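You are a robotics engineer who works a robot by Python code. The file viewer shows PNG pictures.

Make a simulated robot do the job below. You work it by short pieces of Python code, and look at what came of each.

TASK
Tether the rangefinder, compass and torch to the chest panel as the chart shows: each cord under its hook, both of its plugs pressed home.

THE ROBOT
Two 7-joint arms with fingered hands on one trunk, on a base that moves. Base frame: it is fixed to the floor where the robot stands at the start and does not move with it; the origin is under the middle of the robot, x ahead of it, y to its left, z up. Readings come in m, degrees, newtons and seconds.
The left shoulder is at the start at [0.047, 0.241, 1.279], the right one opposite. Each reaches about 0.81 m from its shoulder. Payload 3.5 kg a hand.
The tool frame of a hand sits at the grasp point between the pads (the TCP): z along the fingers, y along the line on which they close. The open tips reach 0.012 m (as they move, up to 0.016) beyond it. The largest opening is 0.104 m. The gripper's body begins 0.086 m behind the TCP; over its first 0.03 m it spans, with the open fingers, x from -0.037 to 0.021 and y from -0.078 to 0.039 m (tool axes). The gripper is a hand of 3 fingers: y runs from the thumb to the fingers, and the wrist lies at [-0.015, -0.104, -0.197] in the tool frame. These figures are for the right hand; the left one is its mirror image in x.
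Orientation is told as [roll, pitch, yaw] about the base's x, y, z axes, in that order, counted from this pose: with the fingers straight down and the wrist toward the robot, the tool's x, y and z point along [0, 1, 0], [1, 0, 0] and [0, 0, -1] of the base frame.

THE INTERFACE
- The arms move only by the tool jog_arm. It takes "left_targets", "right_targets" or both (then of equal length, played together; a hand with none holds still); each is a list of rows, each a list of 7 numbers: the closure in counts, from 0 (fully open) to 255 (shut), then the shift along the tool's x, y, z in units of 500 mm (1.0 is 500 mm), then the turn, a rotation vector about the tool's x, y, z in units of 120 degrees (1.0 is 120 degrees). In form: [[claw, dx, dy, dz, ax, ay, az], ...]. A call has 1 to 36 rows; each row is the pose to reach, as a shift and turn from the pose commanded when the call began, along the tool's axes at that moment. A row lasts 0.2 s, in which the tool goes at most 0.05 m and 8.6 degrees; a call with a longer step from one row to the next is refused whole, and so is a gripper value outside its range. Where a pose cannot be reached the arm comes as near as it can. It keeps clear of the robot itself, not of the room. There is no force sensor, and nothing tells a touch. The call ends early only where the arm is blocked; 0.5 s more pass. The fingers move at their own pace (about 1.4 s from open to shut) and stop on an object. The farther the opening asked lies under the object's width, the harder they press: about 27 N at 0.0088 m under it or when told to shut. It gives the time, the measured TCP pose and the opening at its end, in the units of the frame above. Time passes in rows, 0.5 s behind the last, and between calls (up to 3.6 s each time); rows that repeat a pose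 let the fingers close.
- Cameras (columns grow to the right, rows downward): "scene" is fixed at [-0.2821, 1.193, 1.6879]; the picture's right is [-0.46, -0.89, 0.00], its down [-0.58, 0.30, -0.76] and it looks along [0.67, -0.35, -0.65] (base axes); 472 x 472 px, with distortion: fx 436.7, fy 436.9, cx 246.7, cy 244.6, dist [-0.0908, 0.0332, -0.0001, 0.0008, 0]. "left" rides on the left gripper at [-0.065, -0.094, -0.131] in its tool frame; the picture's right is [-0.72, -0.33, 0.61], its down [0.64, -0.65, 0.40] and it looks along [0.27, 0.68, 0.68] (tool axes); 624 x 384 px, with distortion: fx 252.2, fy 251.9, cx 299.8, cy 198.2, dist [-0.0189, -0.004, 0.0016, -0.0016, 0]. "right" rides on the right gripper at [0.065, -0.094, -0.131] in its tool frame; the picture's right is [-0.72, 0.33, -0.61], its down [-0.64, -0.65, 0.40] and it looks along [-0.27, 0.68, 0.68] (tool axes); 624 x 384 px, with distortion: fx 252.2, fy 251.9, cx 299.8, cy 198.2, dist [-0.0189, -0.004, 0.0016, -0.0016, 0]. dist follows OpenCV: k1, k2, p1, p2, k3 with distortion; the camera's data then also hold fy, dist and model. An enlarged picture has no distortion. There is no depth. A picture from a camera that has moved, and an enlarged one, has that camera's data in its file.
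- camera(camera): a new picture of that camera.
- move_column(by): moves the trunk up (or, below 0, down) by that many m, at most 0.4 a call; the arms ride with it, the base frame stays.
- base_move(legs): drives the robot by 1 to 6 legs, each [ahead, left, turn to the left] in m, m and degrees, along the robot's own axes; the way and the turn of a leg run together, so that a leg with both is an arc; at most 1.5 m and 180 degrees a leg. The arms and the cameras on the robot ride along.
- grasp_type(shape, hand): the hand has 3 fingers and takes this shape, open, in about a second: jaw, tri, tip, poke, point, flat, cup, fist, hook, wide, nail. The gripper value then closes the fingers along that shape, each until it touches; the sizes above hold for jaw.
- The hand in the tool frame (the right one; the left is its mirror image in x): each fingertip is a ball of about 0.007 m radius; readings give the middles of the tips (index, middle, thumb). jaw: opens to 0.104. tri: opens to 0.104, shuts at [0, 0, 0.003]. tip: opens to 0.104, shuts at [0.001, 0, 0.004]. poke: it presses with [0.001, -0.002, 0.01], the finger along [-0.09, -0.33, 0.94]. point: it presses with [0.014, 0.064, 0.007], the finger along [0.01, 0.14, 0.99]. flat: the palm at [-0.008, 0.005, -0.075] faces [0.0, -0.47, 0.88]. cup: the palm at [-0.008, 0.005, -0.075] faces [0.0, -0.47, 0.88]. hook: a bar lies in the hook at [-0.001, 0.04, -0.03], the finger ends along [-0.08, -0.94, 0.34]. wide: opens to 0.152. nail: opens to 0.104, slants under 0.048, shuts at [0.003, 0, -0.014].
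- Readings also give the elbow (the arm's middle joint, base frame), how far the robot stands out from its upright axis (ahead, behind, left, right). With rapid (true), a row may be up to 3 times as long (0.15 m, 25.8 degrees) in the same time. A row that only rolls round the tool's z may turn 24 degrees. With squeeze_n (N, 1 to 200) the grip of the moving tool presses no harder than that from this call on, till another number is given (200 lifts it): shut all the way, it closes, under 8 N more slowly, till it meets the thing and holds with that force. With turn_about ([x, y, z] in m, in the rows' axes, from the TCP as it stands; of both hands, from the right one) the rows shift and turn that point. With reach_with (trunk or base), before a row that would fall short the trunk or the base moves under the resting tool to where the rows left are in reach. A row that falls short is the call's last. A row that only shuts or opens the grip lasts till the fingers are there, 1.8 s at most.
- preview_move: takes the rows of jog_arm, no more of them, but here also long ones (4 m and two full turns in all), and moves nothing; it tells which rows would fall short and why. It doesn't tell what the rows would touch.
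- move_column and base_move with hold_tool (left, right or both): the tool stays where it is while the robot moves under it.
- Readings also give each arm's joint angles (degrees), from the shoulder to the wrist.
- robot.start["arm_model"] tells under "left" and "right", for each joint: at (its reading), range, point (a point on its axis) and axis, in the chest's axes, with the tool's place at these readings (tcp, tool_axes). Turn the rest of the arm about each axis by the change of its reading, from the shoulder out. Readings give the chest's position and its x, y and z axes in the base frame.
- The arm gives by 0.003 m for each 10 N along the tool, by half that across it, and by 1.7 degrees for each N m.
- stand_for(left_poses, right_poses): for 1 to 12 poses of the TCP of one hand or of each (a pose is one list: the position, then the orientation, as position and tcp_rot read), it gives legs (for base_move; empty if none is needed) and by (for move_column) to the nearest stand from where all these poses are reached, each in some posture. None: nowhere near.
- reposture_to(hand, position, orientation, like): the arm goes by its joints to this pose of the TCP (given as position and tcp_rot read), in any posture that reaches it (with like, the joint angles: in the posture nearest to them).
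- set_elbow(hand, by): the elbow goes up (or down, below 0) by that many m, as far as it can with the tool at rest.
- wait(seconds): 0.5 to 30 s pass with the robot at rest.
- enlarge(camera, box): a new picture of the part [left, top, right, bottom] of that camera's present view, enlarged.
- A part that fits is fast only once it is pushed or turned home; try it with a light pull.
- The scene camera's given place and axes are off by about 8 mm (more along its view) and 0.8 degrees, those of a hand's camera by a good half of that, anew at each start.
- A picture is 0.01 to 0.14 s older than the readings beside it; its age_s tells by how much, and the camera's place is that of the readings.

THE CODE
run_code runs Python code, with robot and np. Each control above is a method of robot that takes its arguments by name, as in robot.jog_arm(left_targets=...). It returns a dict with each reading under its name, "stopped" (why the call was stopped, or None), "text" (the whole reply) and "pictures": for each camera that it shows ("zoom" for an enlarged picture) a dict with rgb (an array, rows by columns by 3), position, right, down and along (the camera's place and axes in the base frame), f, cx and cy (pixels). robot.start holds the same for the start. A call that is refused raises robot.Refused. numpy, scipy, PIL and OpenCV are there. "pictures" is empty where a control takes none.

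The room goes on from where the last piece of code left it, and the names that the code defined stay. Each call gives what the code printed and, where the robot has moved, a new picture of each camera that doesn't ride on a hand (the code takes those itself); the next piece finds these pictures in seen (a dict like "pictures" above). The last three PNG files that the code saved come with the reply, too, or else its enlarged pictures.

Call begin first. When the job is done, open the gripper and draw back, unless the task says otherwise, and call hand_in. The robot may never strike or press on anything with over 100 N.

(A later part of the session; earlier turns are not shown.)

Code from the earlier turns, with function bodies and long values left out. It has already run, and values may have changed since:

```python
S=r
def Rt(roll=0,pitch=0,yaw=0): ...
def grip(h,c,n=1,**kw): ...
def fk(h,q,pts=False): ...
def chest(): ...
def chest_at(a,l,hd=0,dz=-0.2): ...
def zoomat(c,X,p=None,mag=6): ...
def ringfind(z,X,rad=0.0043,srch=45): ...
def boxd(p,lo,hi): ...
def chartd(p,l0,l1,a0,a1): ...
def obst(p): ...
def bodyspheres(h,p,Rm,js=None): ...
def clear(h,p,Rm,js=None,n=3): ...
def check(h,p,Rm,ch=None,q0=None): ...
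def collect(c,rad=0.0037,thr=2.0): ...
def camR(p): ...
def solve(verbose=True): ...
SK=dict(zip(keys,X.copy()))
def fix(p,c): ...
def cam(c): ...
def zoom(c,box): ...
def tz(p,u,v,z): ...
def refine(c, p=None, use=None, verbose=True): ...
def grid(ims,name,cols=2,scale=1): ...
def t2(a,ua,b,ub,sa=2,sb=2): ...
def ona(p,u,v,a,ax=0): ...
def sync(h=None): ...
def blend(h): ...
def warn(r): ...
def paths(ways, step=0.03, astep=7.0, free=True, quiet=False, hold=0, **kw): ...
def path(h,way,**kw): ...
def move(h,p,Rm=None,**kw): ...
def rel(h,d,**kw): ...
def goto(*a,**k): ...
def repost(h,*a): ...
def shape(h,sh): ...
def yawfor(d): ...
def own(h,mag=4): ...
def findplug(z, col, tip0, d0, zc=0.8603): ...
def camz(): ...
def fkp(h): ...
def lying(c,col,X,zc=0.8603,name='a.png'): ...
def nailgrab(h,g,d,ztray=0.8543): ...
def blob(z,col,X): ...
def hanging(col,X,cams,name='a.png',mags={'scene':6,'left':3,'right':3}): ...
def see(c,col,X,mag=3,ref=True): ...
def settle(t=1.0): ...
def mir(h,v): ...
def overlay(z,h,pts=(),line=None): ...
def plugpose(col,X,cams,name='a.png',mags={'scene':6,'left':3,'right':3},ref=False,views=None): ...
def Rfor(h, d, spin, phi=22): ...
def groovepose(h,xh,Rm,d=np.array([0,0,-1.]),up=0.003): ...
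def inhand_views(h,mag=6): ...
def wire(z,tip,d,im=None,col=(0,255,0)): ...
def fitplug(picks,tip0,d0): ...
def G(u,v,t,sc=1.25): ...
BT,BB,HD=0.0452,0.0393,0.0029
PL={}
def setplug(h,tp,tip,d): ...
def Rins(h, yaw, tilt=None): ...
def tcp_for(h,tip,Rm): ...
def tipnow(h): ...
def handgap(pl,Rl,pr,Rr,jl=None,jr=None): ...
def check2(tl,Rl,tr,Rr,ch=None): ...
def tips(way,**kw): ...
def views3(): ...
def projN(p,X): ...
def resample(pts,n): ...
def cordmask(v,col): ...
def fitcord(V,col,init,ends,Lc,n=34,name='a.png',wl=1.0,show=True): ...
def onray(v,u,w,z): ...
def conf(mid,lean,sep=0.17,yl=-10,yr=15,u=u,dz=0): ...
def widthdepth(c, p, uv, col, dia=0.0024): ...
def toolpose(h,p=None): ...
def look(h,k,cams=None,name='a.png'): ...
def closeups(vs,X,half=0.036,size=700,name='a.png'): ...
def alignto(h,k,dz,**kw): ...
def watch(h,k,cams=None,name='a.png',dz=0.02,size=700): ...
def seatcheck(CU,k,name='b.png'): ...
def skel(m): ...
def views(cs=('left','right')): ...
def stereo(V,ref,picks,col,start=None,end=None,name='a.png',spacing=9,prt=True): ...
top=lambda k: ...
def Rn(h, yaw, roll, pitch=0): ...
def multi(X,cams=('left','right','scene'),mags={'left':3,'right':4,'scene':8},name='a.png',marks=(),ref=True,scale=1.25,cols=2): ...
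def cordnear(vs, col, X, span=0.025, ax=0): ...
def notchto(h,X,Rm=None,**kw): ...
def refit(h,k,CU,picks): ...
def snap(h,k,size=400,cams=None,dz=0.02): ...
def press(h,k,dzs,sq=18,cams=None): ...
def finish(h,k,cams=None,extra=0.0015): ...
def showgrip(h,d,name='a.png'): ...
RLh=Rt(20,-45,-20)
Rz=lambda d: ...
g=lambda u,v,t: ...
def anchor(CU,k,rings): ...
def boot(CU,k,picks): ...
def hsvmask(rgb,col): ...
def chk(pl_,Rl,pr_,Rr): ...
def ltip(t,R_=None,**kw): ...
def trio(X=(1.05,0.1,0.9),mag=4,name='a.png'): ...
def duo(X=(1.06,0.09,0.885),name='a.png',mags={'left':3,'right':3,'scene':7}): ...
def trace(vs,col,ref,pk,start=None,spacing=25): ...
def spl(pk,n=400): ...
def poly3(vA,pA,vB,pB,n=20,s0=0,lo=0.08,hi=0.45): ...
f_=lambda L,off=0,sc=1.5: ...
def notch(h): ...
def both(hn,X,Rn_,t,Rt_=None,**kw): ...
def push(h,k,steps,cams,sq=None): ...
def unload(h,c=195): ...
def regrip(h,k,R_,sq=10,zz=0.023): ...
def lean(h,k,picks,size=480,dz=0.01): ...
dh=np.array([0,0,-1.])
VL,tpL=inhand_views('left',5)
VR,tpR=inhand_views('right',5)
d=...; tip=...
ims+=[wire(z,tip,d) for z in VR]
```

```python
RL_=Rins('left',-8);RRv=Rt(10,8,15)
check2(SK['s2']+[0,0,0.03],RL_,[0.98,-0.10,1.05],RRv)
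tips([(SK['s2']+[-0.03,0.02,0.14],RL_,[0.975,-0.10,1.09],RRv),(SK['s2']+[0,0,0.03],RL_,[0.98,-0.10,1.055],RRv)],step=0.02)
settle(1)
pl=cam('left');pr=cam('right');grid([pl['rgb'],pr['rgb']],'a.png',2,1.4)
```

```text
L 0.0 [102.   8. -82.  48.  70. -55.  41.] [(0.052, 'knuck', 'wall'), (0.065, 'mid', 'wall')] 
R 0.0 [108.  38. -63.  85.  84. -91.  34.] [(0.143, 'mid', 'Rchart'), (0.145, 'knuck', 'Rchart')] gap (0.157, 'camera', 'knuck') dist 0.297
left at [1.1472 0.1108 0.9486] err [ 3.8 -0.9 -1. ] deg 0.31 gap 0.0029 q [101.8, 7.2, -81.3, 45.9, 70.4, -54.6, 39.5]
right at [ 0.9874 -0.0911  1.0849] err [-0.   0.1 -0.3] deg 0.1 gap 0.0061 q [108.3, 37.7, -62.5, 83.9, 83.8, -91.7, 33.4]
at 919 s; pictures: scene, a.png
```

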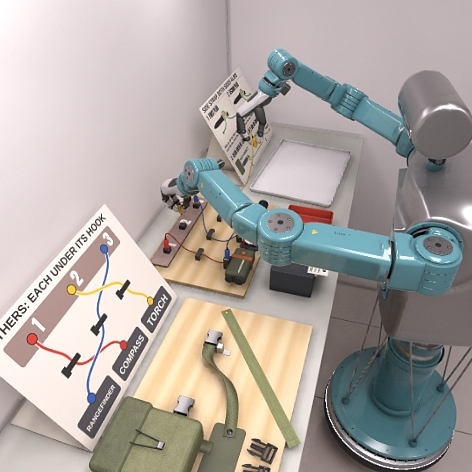

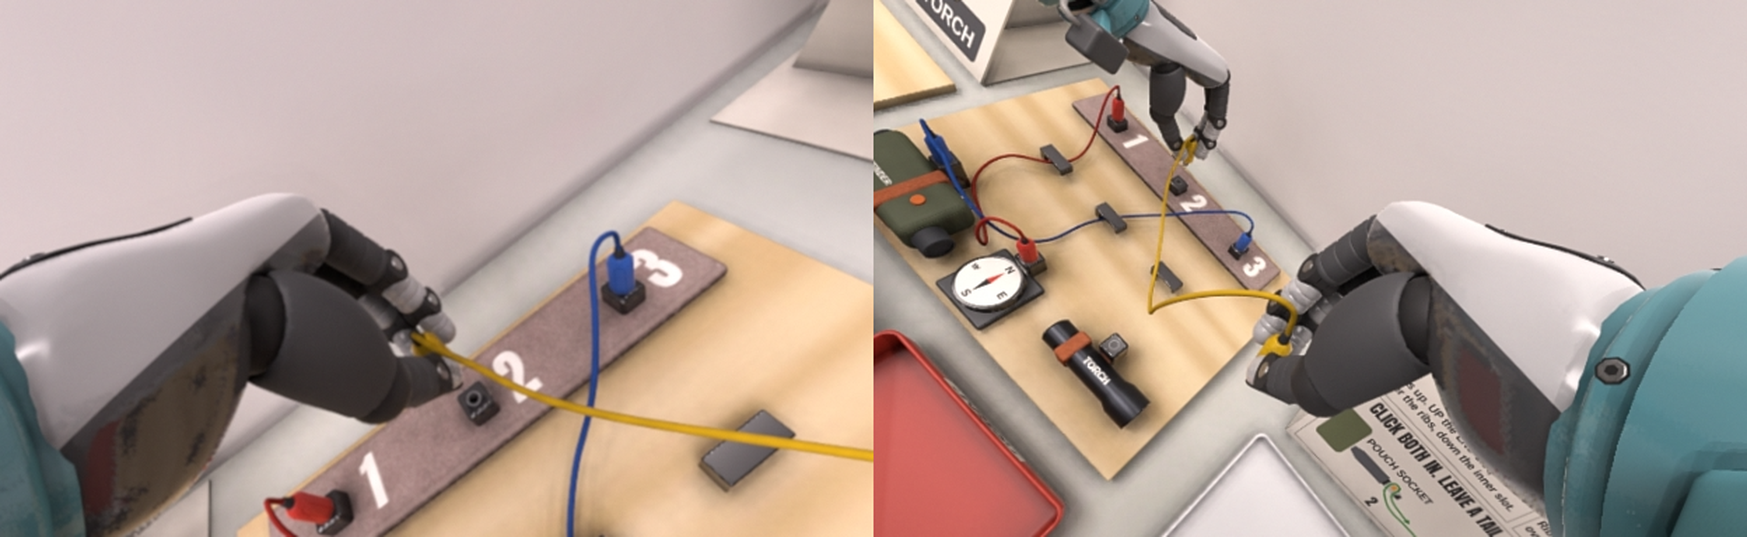

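```python
alignto('left','s2',0.008,step=0.006);settle(1)
CU=watch('left','s2',cams=('right','scene','left'),size=600)
```

```text
left at [1.1429 0.1118 0.9283] err [-0.5  0.2  0.7] deg 0.46 gap 0.0029 q [99.5, 8.8, -82.1, 49.3, 67.7, -52.5, 42.4]
at 921 s; pictures: scene, a.png
```

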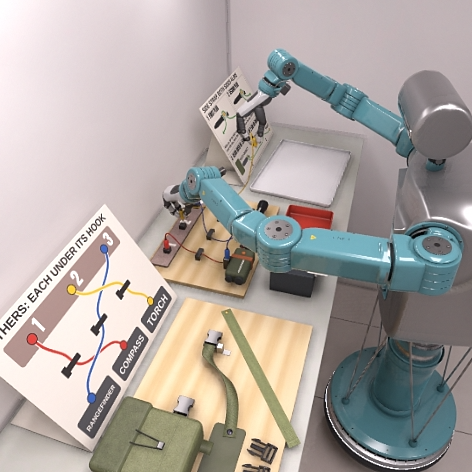

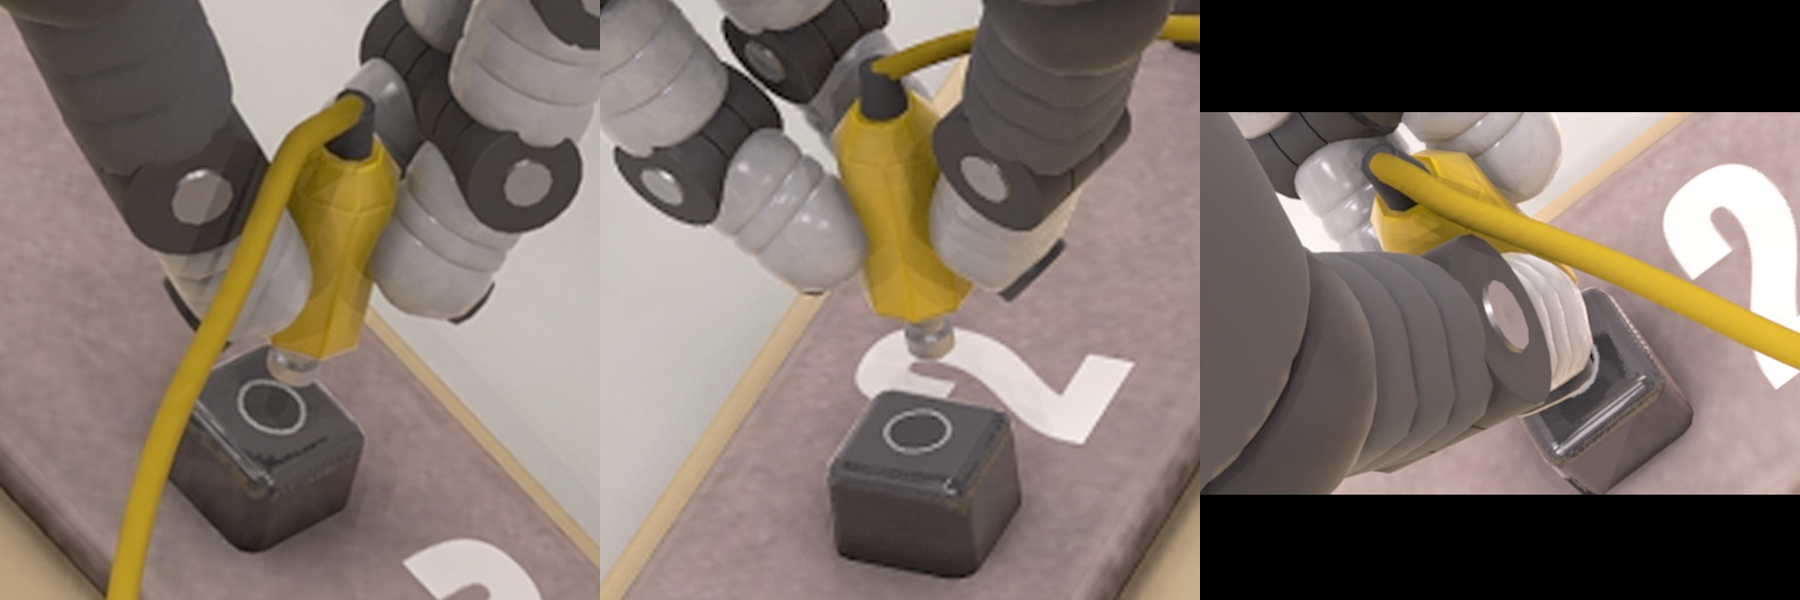

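```python
anchor(CU,'s2',{'right':(272,407),'scene':(918,431)})
refit('left','s2',CU,{'right':[(353,103),(351,143),(294,367)],'scene':[(879,68),(884,105),(931,337)],'left':[(1381,161),(1404,187),None]})
alignto('left','s2',0.003,step=0.003);settle(1)
CU=watch('left','s2',cams=('right','scene','left'),size=600)
```

```text
right ring offset px [0.6 1.4]
scene ring offset px [ 1.9 -0.3]
res px [ 3.1  2.7 -3.9  1.9  1.9  0.8  0.6 -1.9  2.9  0.  -0.   2.8 -6.4 -0.8 -1.  -0.9]
left tip in tool [ 0.0035 -0.002   0.0264] dir in tool [ 0.1781 -0.0919  0.9797] world dir [-0.0273 -0.0572 -0.998 ]
tip - socket mm [-1.7  -3.25  9.13]
left at [1.1432 0.1135 0.9215] err [-1.3  0.2 -0.1] deg 0.37 gap 0.0029 q [99.6, 8.5, -83.9, 50.4, 64.7, -52.8, 44.1]
at 923 s; pictures: scene, a.png
```

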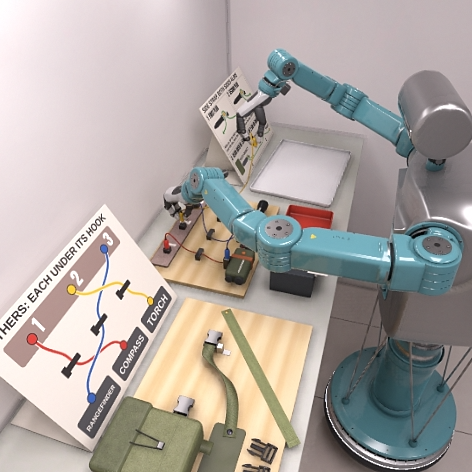

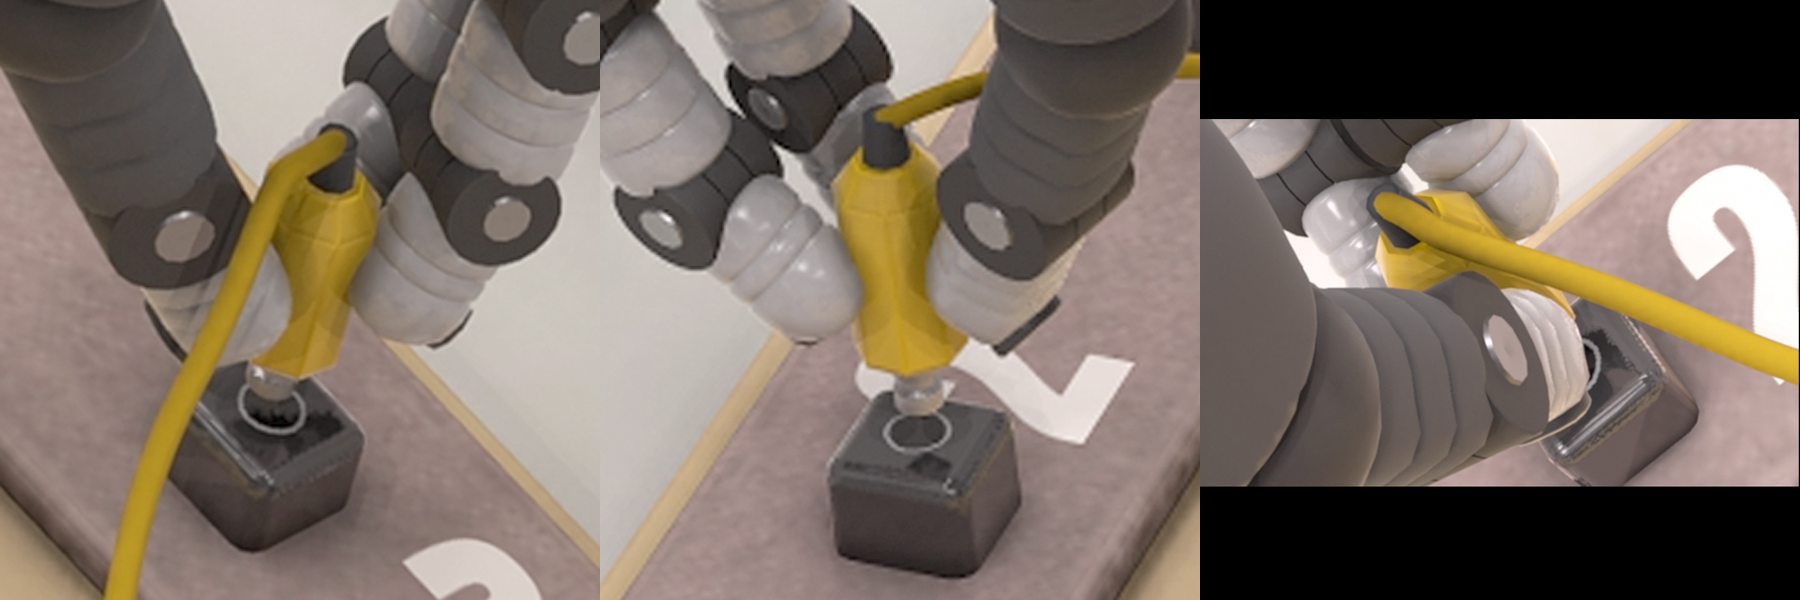

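```python
anchor(CU,'s2',{'right':(272,407),'scene':(918,431)})
refit('left','s2',CU,{'right':[(337,137),(334,176),(272,381)],'scene':[(882,115),(886,152),(920,394)],'left':[(1386,203),(1407,226),None]})
press('left','s2',(0.001,-0.003,-0.007),sq=10,cams=('right','scene'))
```

```text
right ring offset px [0.6 1.4]
scene ring offset px [ 1.9 -0.3]
res px [ 0.1  2.  -6.4 -0.8  2.   0.1  1.   0.5  2.3  3.4  0.4  2.2 -5.  -6.1  1.9 -4. ]
left tip in tool [ 0.0034 -0.0029  0.0267] dir in tool [ 0.1676 -0.0951  0.9813] world dir [-0.0046 -0.0101 -0.9999]
tip - socket mm [-0.91 -0.02  2.66]
0.001 [-0.1  0.8  0.7] [[-0.009, 0.0088, 0.0043], [0.0089, 0.0078, 0.0054], [-0.0019, -0.0112, 0.0026]]
-0.003 [-0.2  0.8 -0.3] [[-0.009, 0.0088, 0.0043], [0.0089, 0.0078, 0.0054], [-0.0019, -0.0112, 0.0026]]
-0.007 [-0.3  2.2  1.5] [[-0.008, 0.0077, 0.0039], [0.0089, 0.0078, 0.0054], [-0.0019, -0.0112, 0.0026]]
at 927 s; pictures: scene, a.png
```

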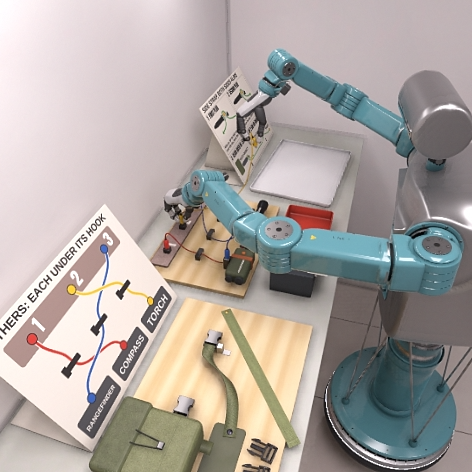

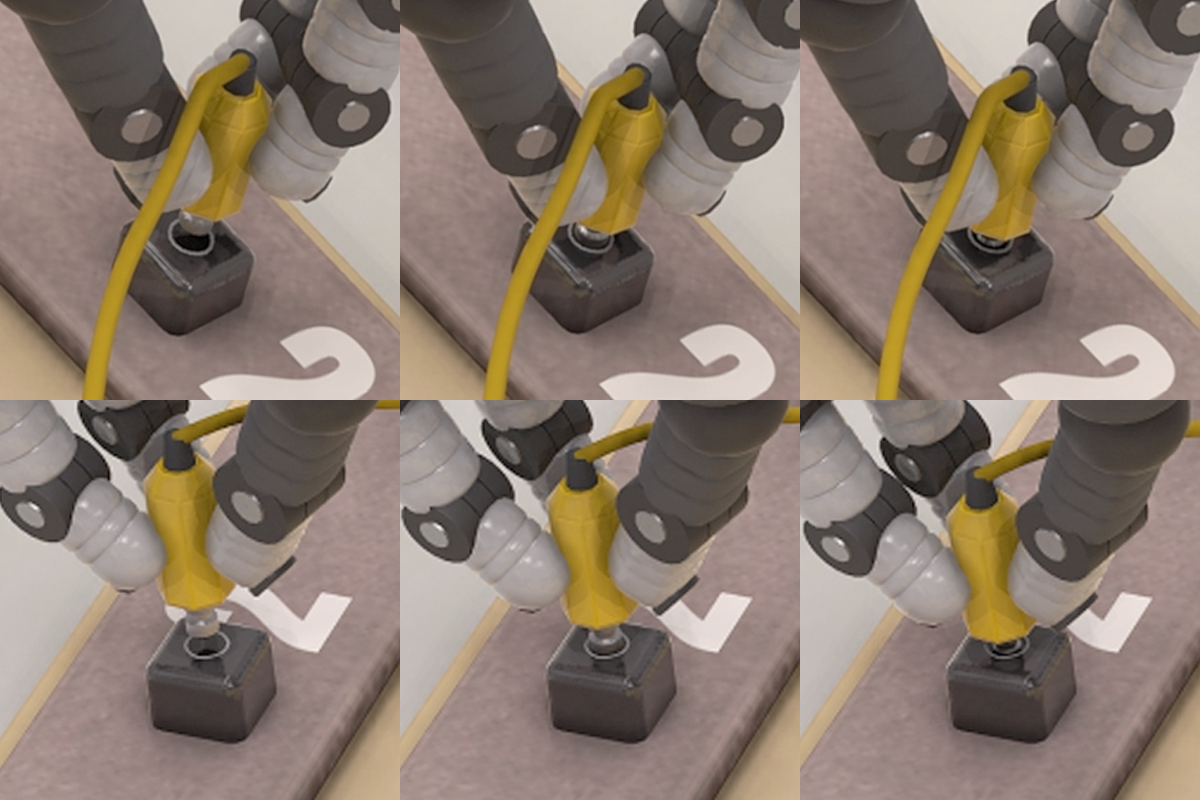

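```python
lean('left','s2',{'right':(222,75),'scene':(178-1.3,77)},size=400)
```

```text
boot [ 0.3  2.7 39.5] [0.0001, 0.0001]
at 927 s; pictures: 2629_zoom.png, 2630_zoom.png, 2632_zoom.png
```

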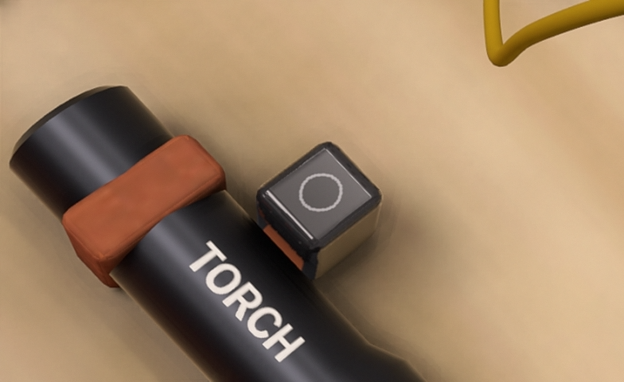

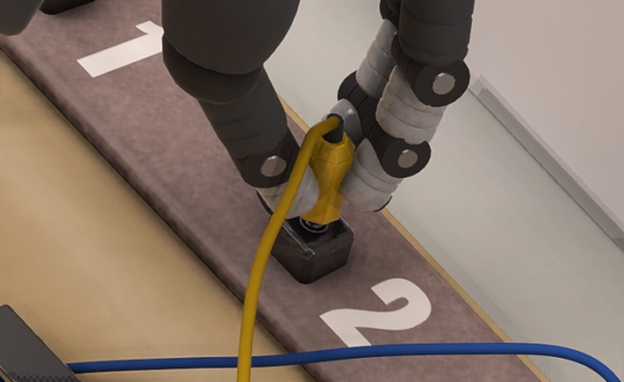

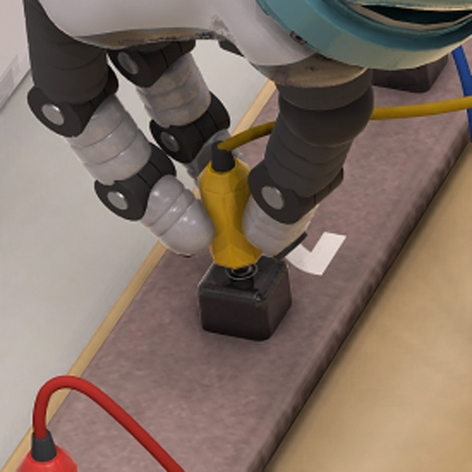

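```python
push('left','s2',[[0,-0.002,-0.001],[0,-0.0007,-0.002],[0,-0.0005,-0.0018]],('right','scene'),11)
```

```text
[-0.1  3.2  1.2] z 0.9122 [[-0.0083, 0.0082, 0.0035], [0.0089, 0.0078, 0.0054], [-0.0019, -0.0112, 0.0026]]
[-0.1  2.1  4.8] z 0.9137 [[-0.0083, 0.0082, 0.0035], [0.0081, 0.008, 0.005], [-0.0019, -0.0112, 0.0026]]
[-0.7  2.2  5.1] z 0.9123 [[-0.0083, 0.0082, 0.0035], [0.0081, 0.008, 0.005], [-0.0019, -0.0112, 0.0026]]
at 930 s; pictures: scene, a.png
```

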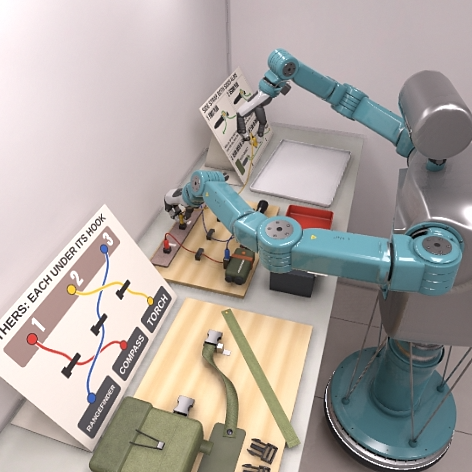

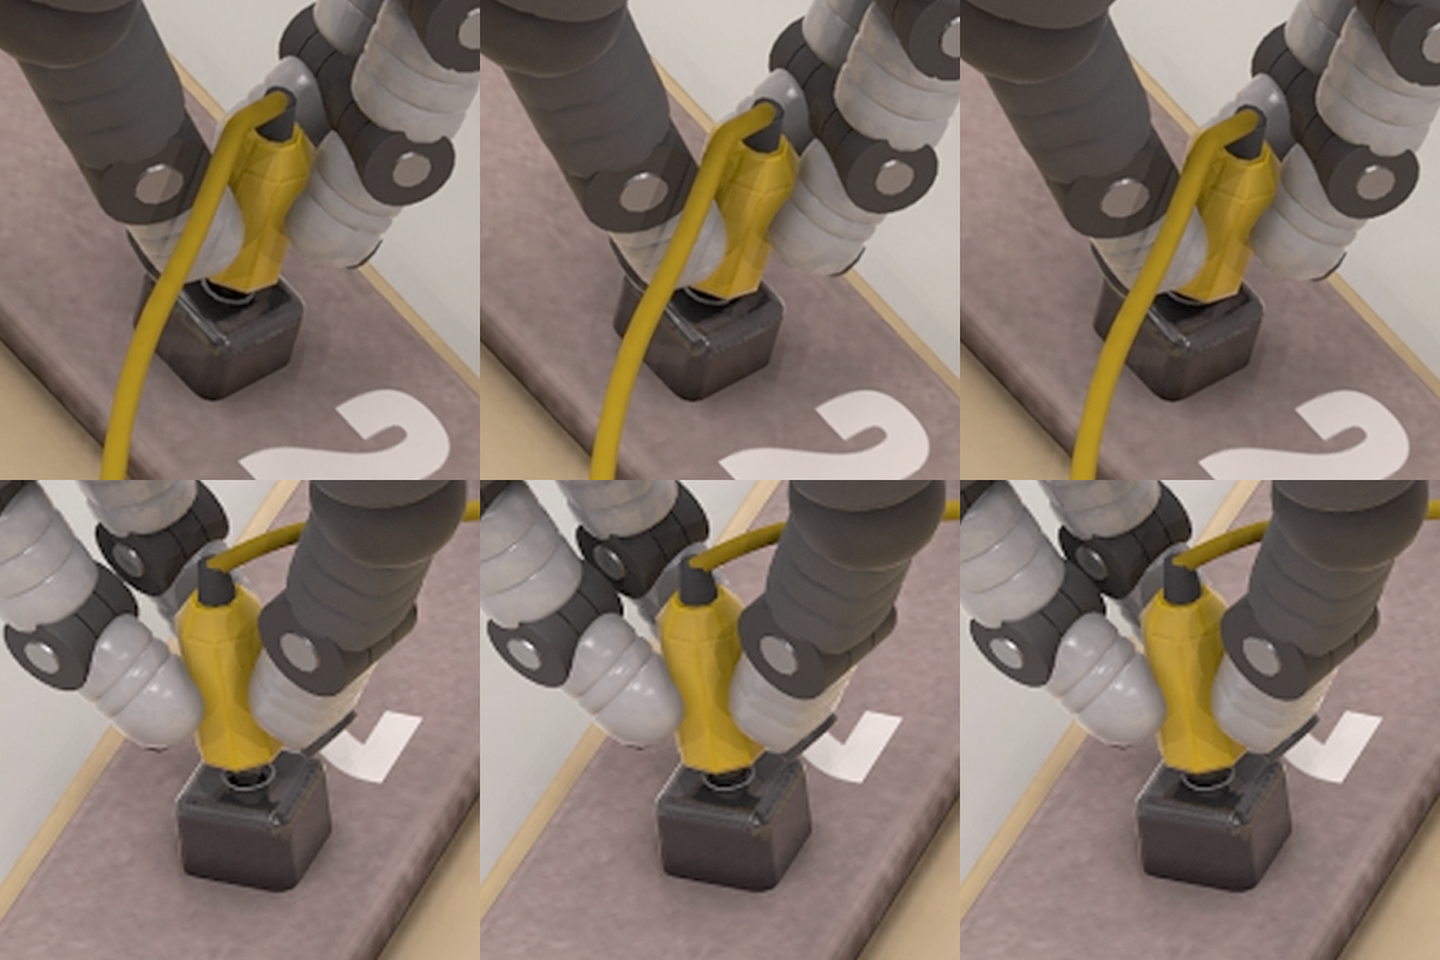

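```python
lean('left','s2',{'right':(1251-960,117),'scene':(1180-960-1.5,564-480)})
push('left','s2',[[-0.0007,0.001,-0.001],[0,0.0003,-0.001],-0.001],('right','scene'),12)
```

```text
boot [ 1.4 -1.6 37.8] [0.0002, 0.0002]
[-0.6  1.4  5.8] z 0.9119 [[-0.0083, 0.0082, 0.0035], [0.0078, 0.0093, 0.0048], [-0.0019, -0.0112, 0.0026]]
[0.3 1.3 7.2] z 0.9123 [[-0.0083, 0.0082, 0.0035], [0.0085, 0.0081, 0.0053], [-0.0019, -0.0112, 0.0026]]
[-0.5 -0.5  7.7] z 0.9118 [[-0.0083, 0.0082, 0.0035], [0.0102, 0.0074, 0.0034], [-0.0019, -0.0112, 0.0026]]
at 933 s; pictures: scene, a.png
```

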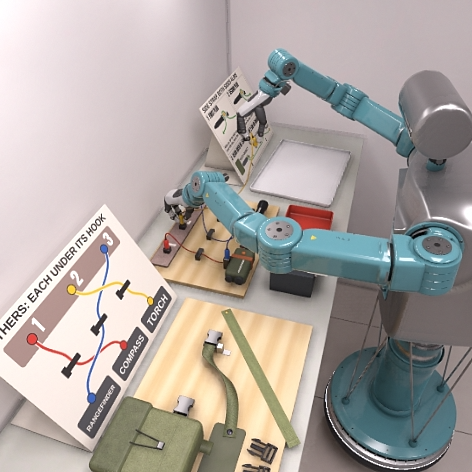

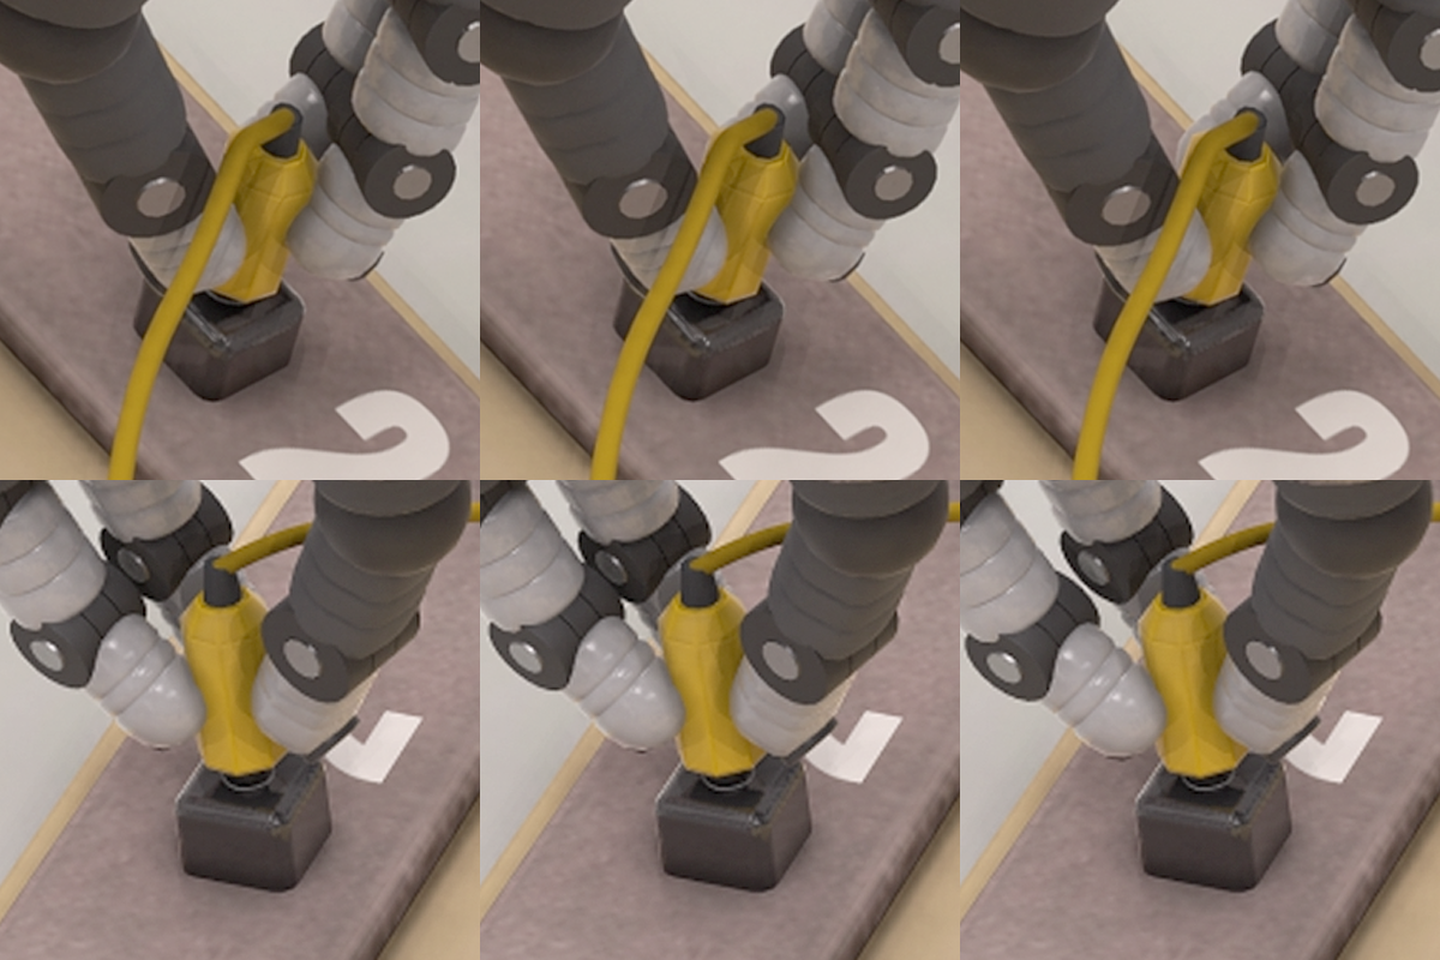

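```python
push('left','s2',[[-0.0012,0.001,0],[-0.001,0.001,0]],('right','scene'),12)
```

```text
[-0.  -0.3  6.5] z 0.9106 [[-0.0079, 0.009, 0.0035], [0.0102, 0.0074, 0.0034], [-0.0011, -0.01, 0.0027]]
[0.8 0.3 7.1] z 0.9112 [[-0.0079, 0.009, 0.0035], [0.0102, 0.0089, 0.0051], [-0.0011, -0.01, 0.0027]]
at 935 s; pictures: scene, a.png
```

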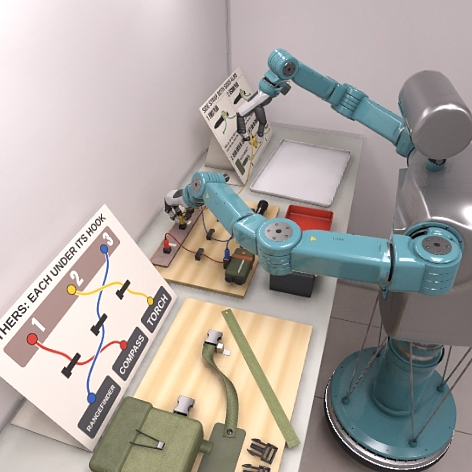

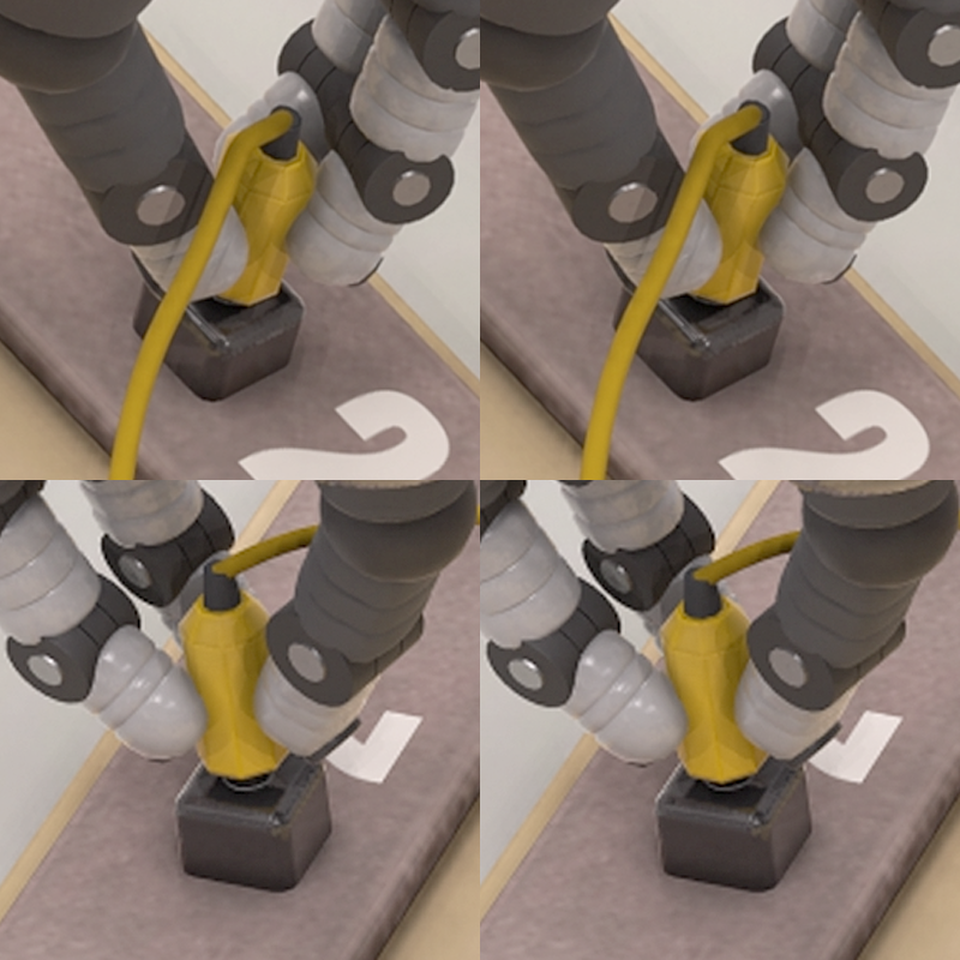

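```python
lean('left','s2',{'right':(753-480,113),'scene':(701-480-1.5,576-480)})
push('left','s2',[[-0.0012,0,-0.0003],[-0.0008,0,-0.0008]],('right','scene'),12)
```

```text
boot [ 0.3  0.5 37.2] [0.0001, 0.0001]
[ 1.6 -0.7  7.6] z 0.9114 [[-0.0079, 0.009, 0.0035], [0.0102, 0.0089, 0.0051], [-0.0011, -0.01, 0.0027]]
[0.6 0.3 6.6] z 0.9097 [[-0.0101, 0.006, 0.0031], [0.0102, 0.0089, 0.0051], [-0.0009, -0.0091, 0.0032]]
at 937 s; pictures: scene, a.png
```

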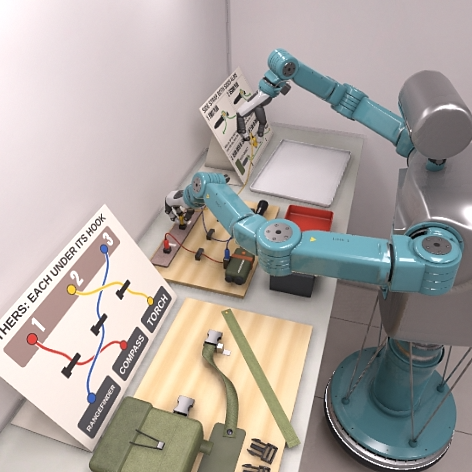

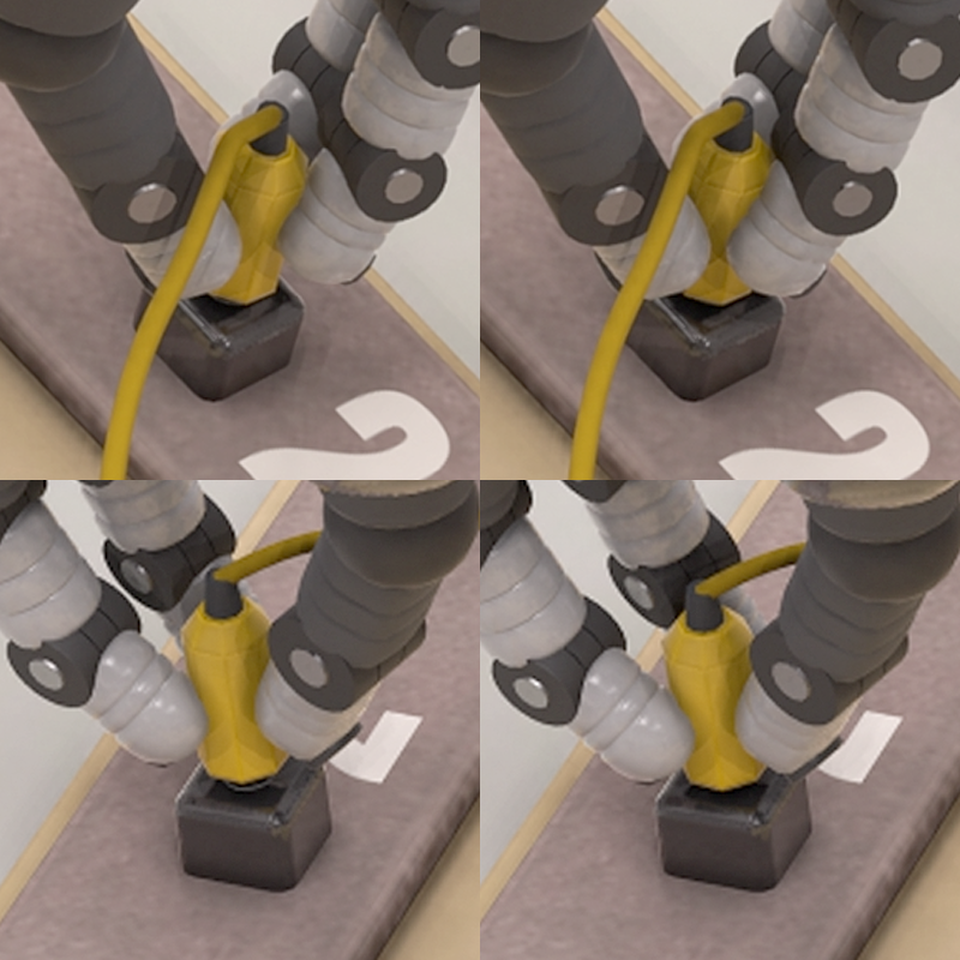

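```python
unload('left')
CU=watch('left','s2',cams=('right','scene','left'),size=600,name='/tmp/t.jpg',dz=0.012);seatcheck(CU,'s2','a.png')
```

```text
left gap 0.0251 [[-0.0094, 0.0217, 0.004], [0.0086, 0.0197, 0.0042], [0.0004, -0.0202, 0.0035]]
at 940 s; pictures: scene, a.png
```

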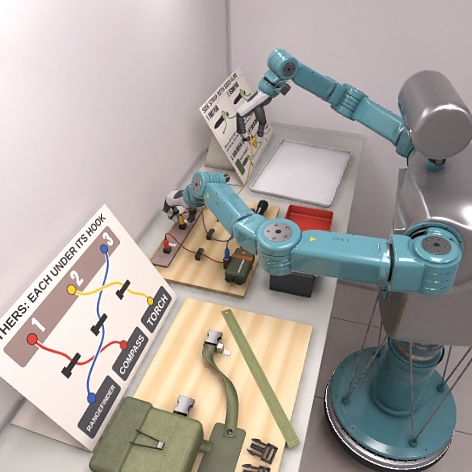

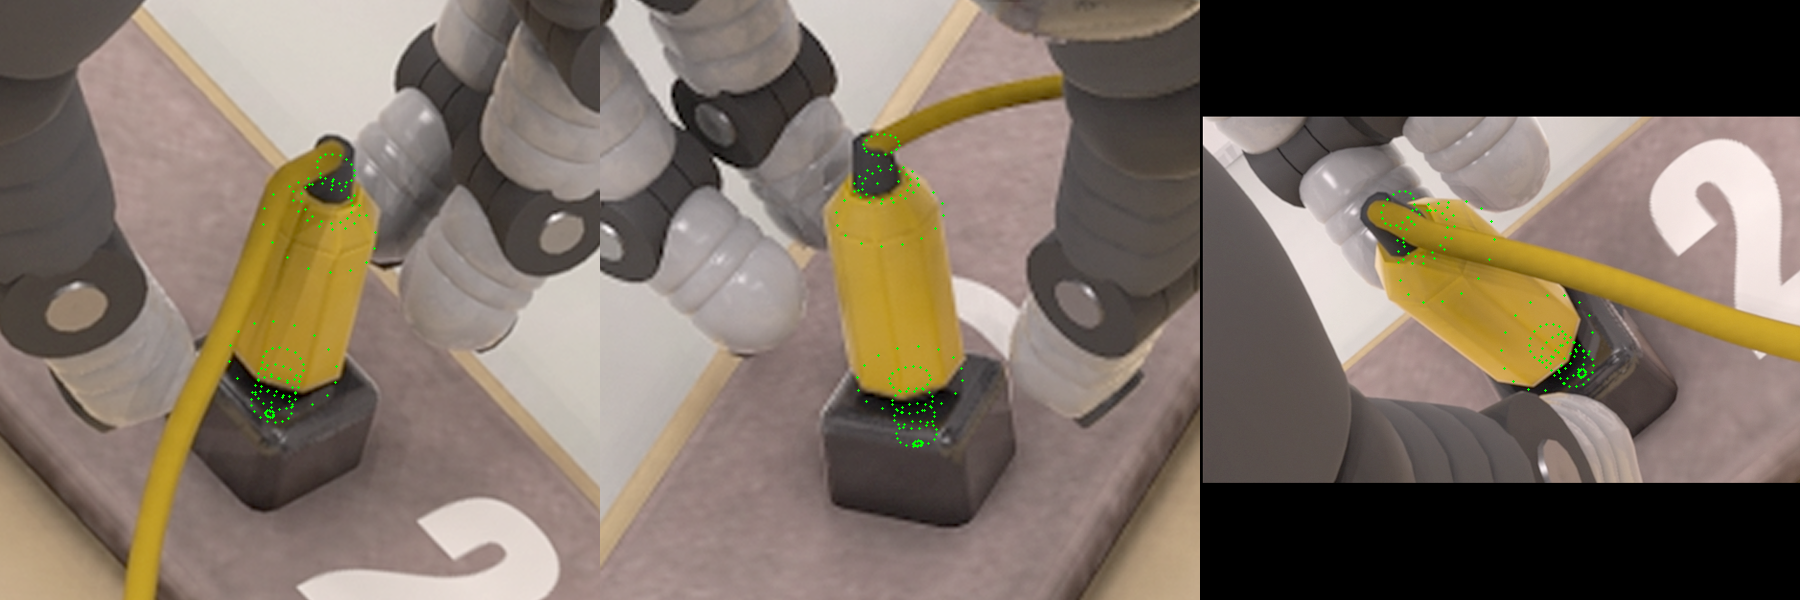

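```python
regrip('left','s2',Rt(-4,0,-8))
push('left','s2',[-0.0025,-0.002],('right','scene'))
```

```text
left at [1.1434 0.1111 0.9175] err [-1.3 -1.2 -0.9] deg 0.24 gap 0.0242 q [101.4, -1.2, -83.3, 34.5, 67.5, -58.8, 34.2]
left at [1.1457 0.1126 0.918 ] err [ 1.   0.4 -0.4] deg 0.32 gap 0.0242 q [101.4, -1.4, -83.2, 33.9, 67.5, -58.7, 33.8]
left gap 0.0082 [[-0.0089, 0.0068, 0.0041], [0.0098, 0.0107, 0.0038], [-0.0014, -0.0136, 0.0022]]
[-0.3 -1.1 -0. ] [[-0.0089, 0.0068, 0.0041], [0.0093, 0.0088, 0.0045], [0.0006, -0.0123, 0.0032]]
[-0.4 -0.2  2. ] z 0.9178 [[-0.0082, 0.0057, 0.0041], [0.0082, 0.0105, 0.0038], [-0.001, -0.0111, 0.0025]]
[-0.5 -1.   3.1] z 0.9168 [[-0.0082, 0.0057, 0.0041], [0.0082, 0.0097, 0.0041], [-0.0016, -0.0106, 0.0033]]
at 946 s; pictures: scene, a.png
```

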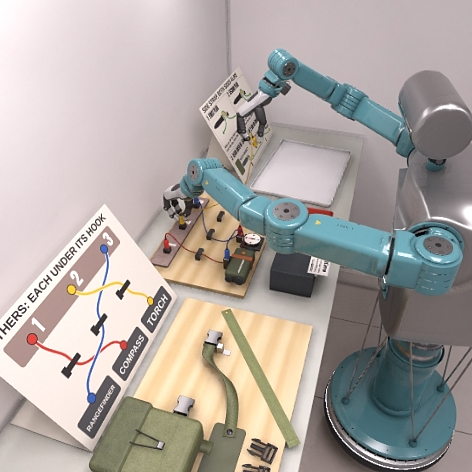

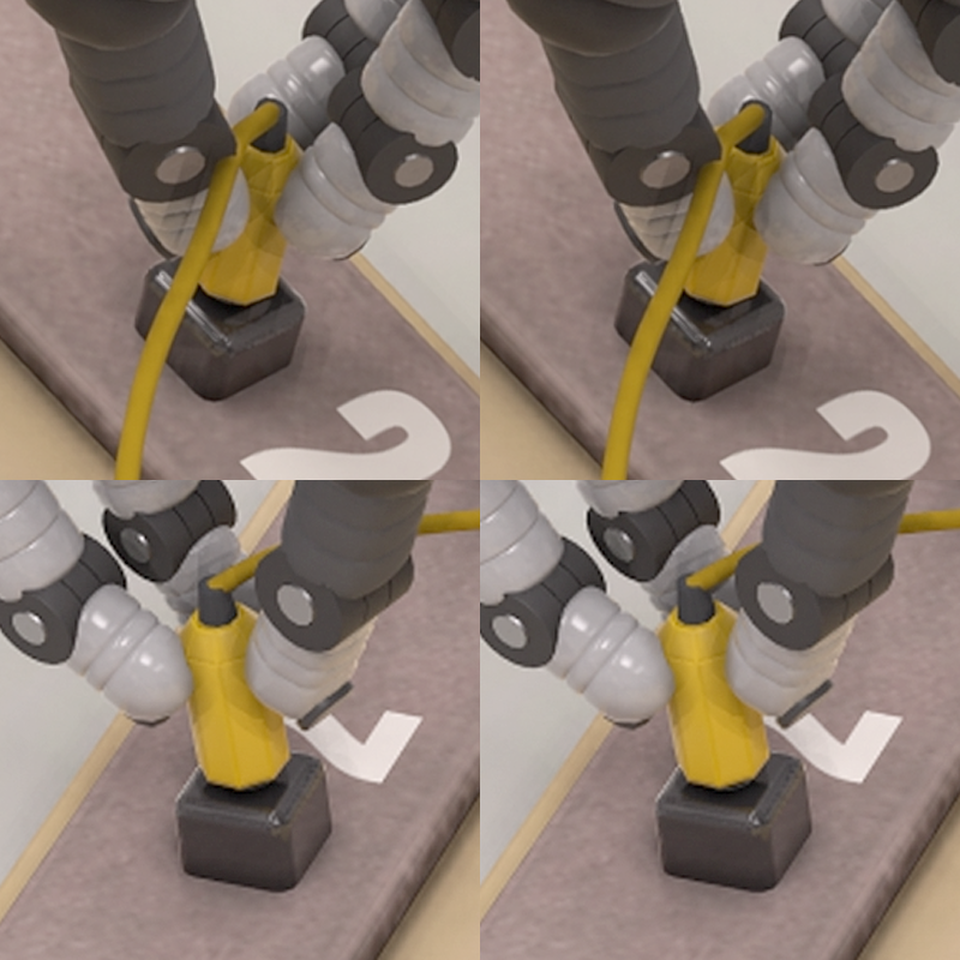

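```python
lean('left','s2',{'right':(754-480,113),'scene':(694-480-1.5,586-480)})
push('left','s2',[[-0.0003,-0.0015,-0.0012],[0,-0.0008,-0.0012],-0.001],('right','scene'),11)
```

```text
boot [ 1.4  1.2 35.7] [0.0002, 0.0002]
[-1.  -0.1  3.6] z 0.9162 [[-0.009, 0.0046, 0.0038], [0.0088, 0.0103, 0.0052], [-0.0008, -0.0099, 0.0017]]
[-0.1  0.7  4.8] z 0.9162 [[-0.009, 0.0046, 0.0038], [0.0088, 0.0103, 0.0052], [-0.0008, -0.0099, 0.0017]]
[-0.6 -0.   5.8] z 0.9162 [[-0.009, 0.0046, 0.0038], [0.0088, 0.0103, 0.0052], [-0.0008, -0.0099, 0.0017]]
at 949 s; pictures: scene, a.png
```

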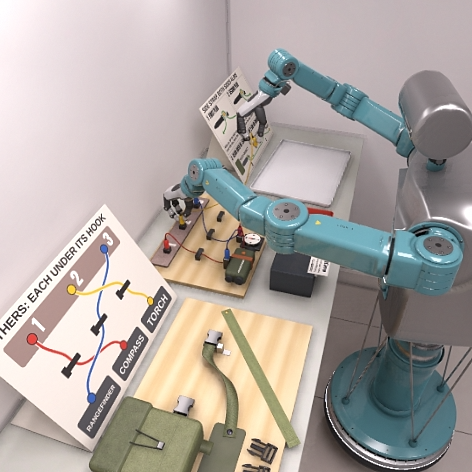

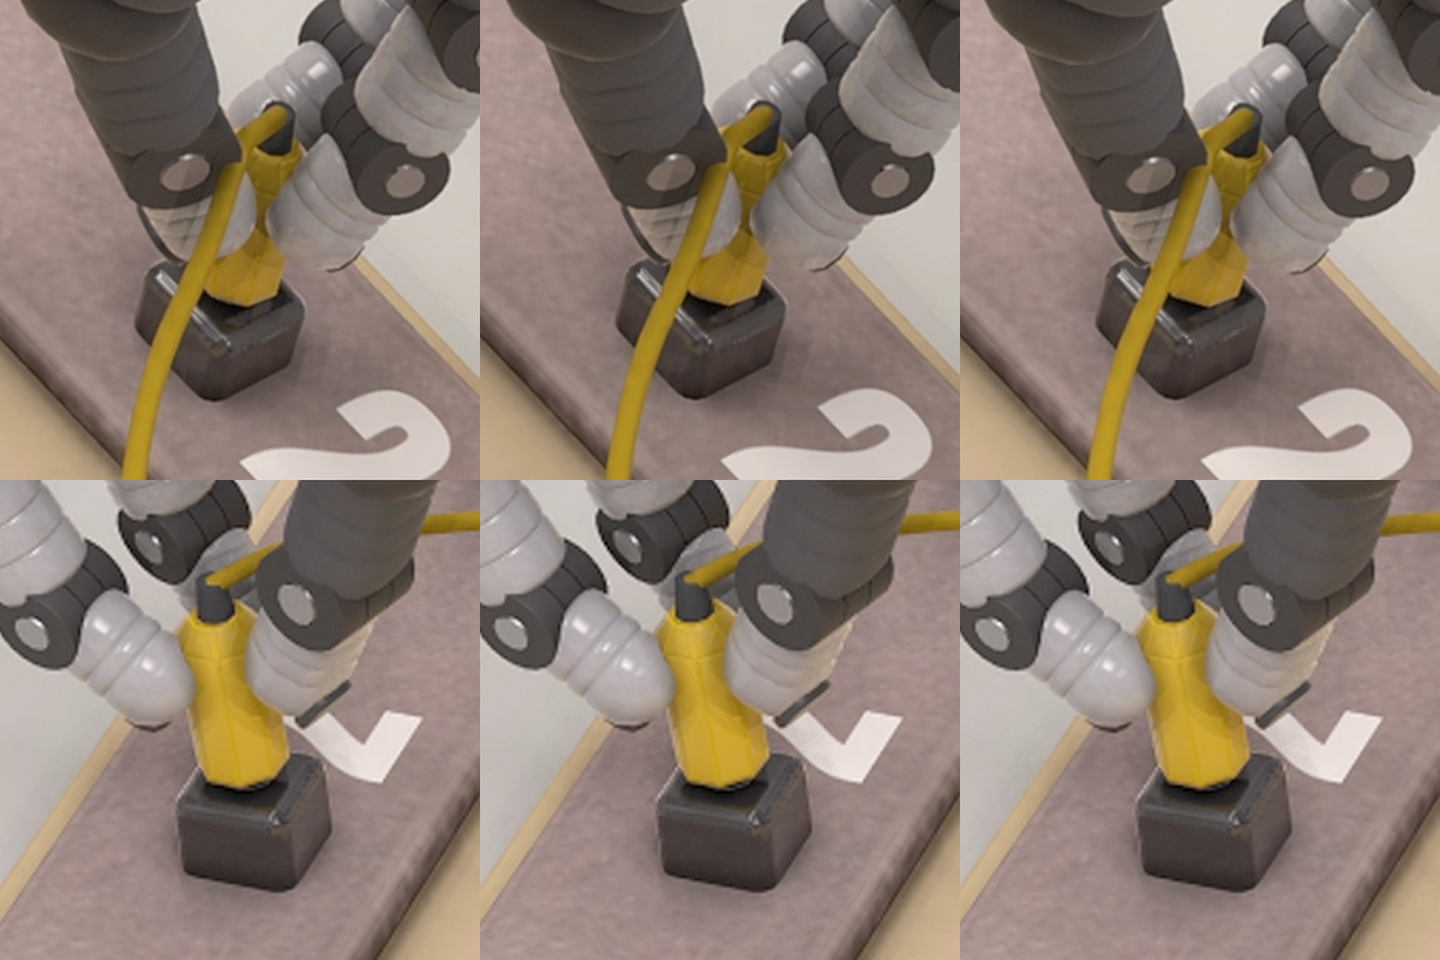

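```python
lean('left','s2',{'right':(1243-960,116),'scene':(1173-960-1.5,583-480)})
push('left','s2',[[-0.001,0,-0.0003],[-0.001,0,-0.0005],[-0.0005,0,-0.0008]],('right','scene'),11)
```

```text
boot [ 2.1  0.4 35.6] [0.0003, 0.0003]
[ 0.4 -0.   6.1] z 0.9162 [[-0.009, 0.0046, 0.0038], [0.0088, 0.0103, 0.0052], [-0.0008, -0.0099, 0.0017]]
[1.1 0.7 6.1] z 0.9157 [[-0.009, 0.0046, 0.0038], [0.0088, 0.0103, 0.0052], [-0.0009, -0.0095, 0.002]]
[1.3 0.8 5.8] z 0.9145 [[-0.009, 0.0046, 0.0038], [0.0088, 0.0103, 0.0052], [-0.0009, -0.0095, 0.002]]
at 952 s; pictures: scene, a.png
```

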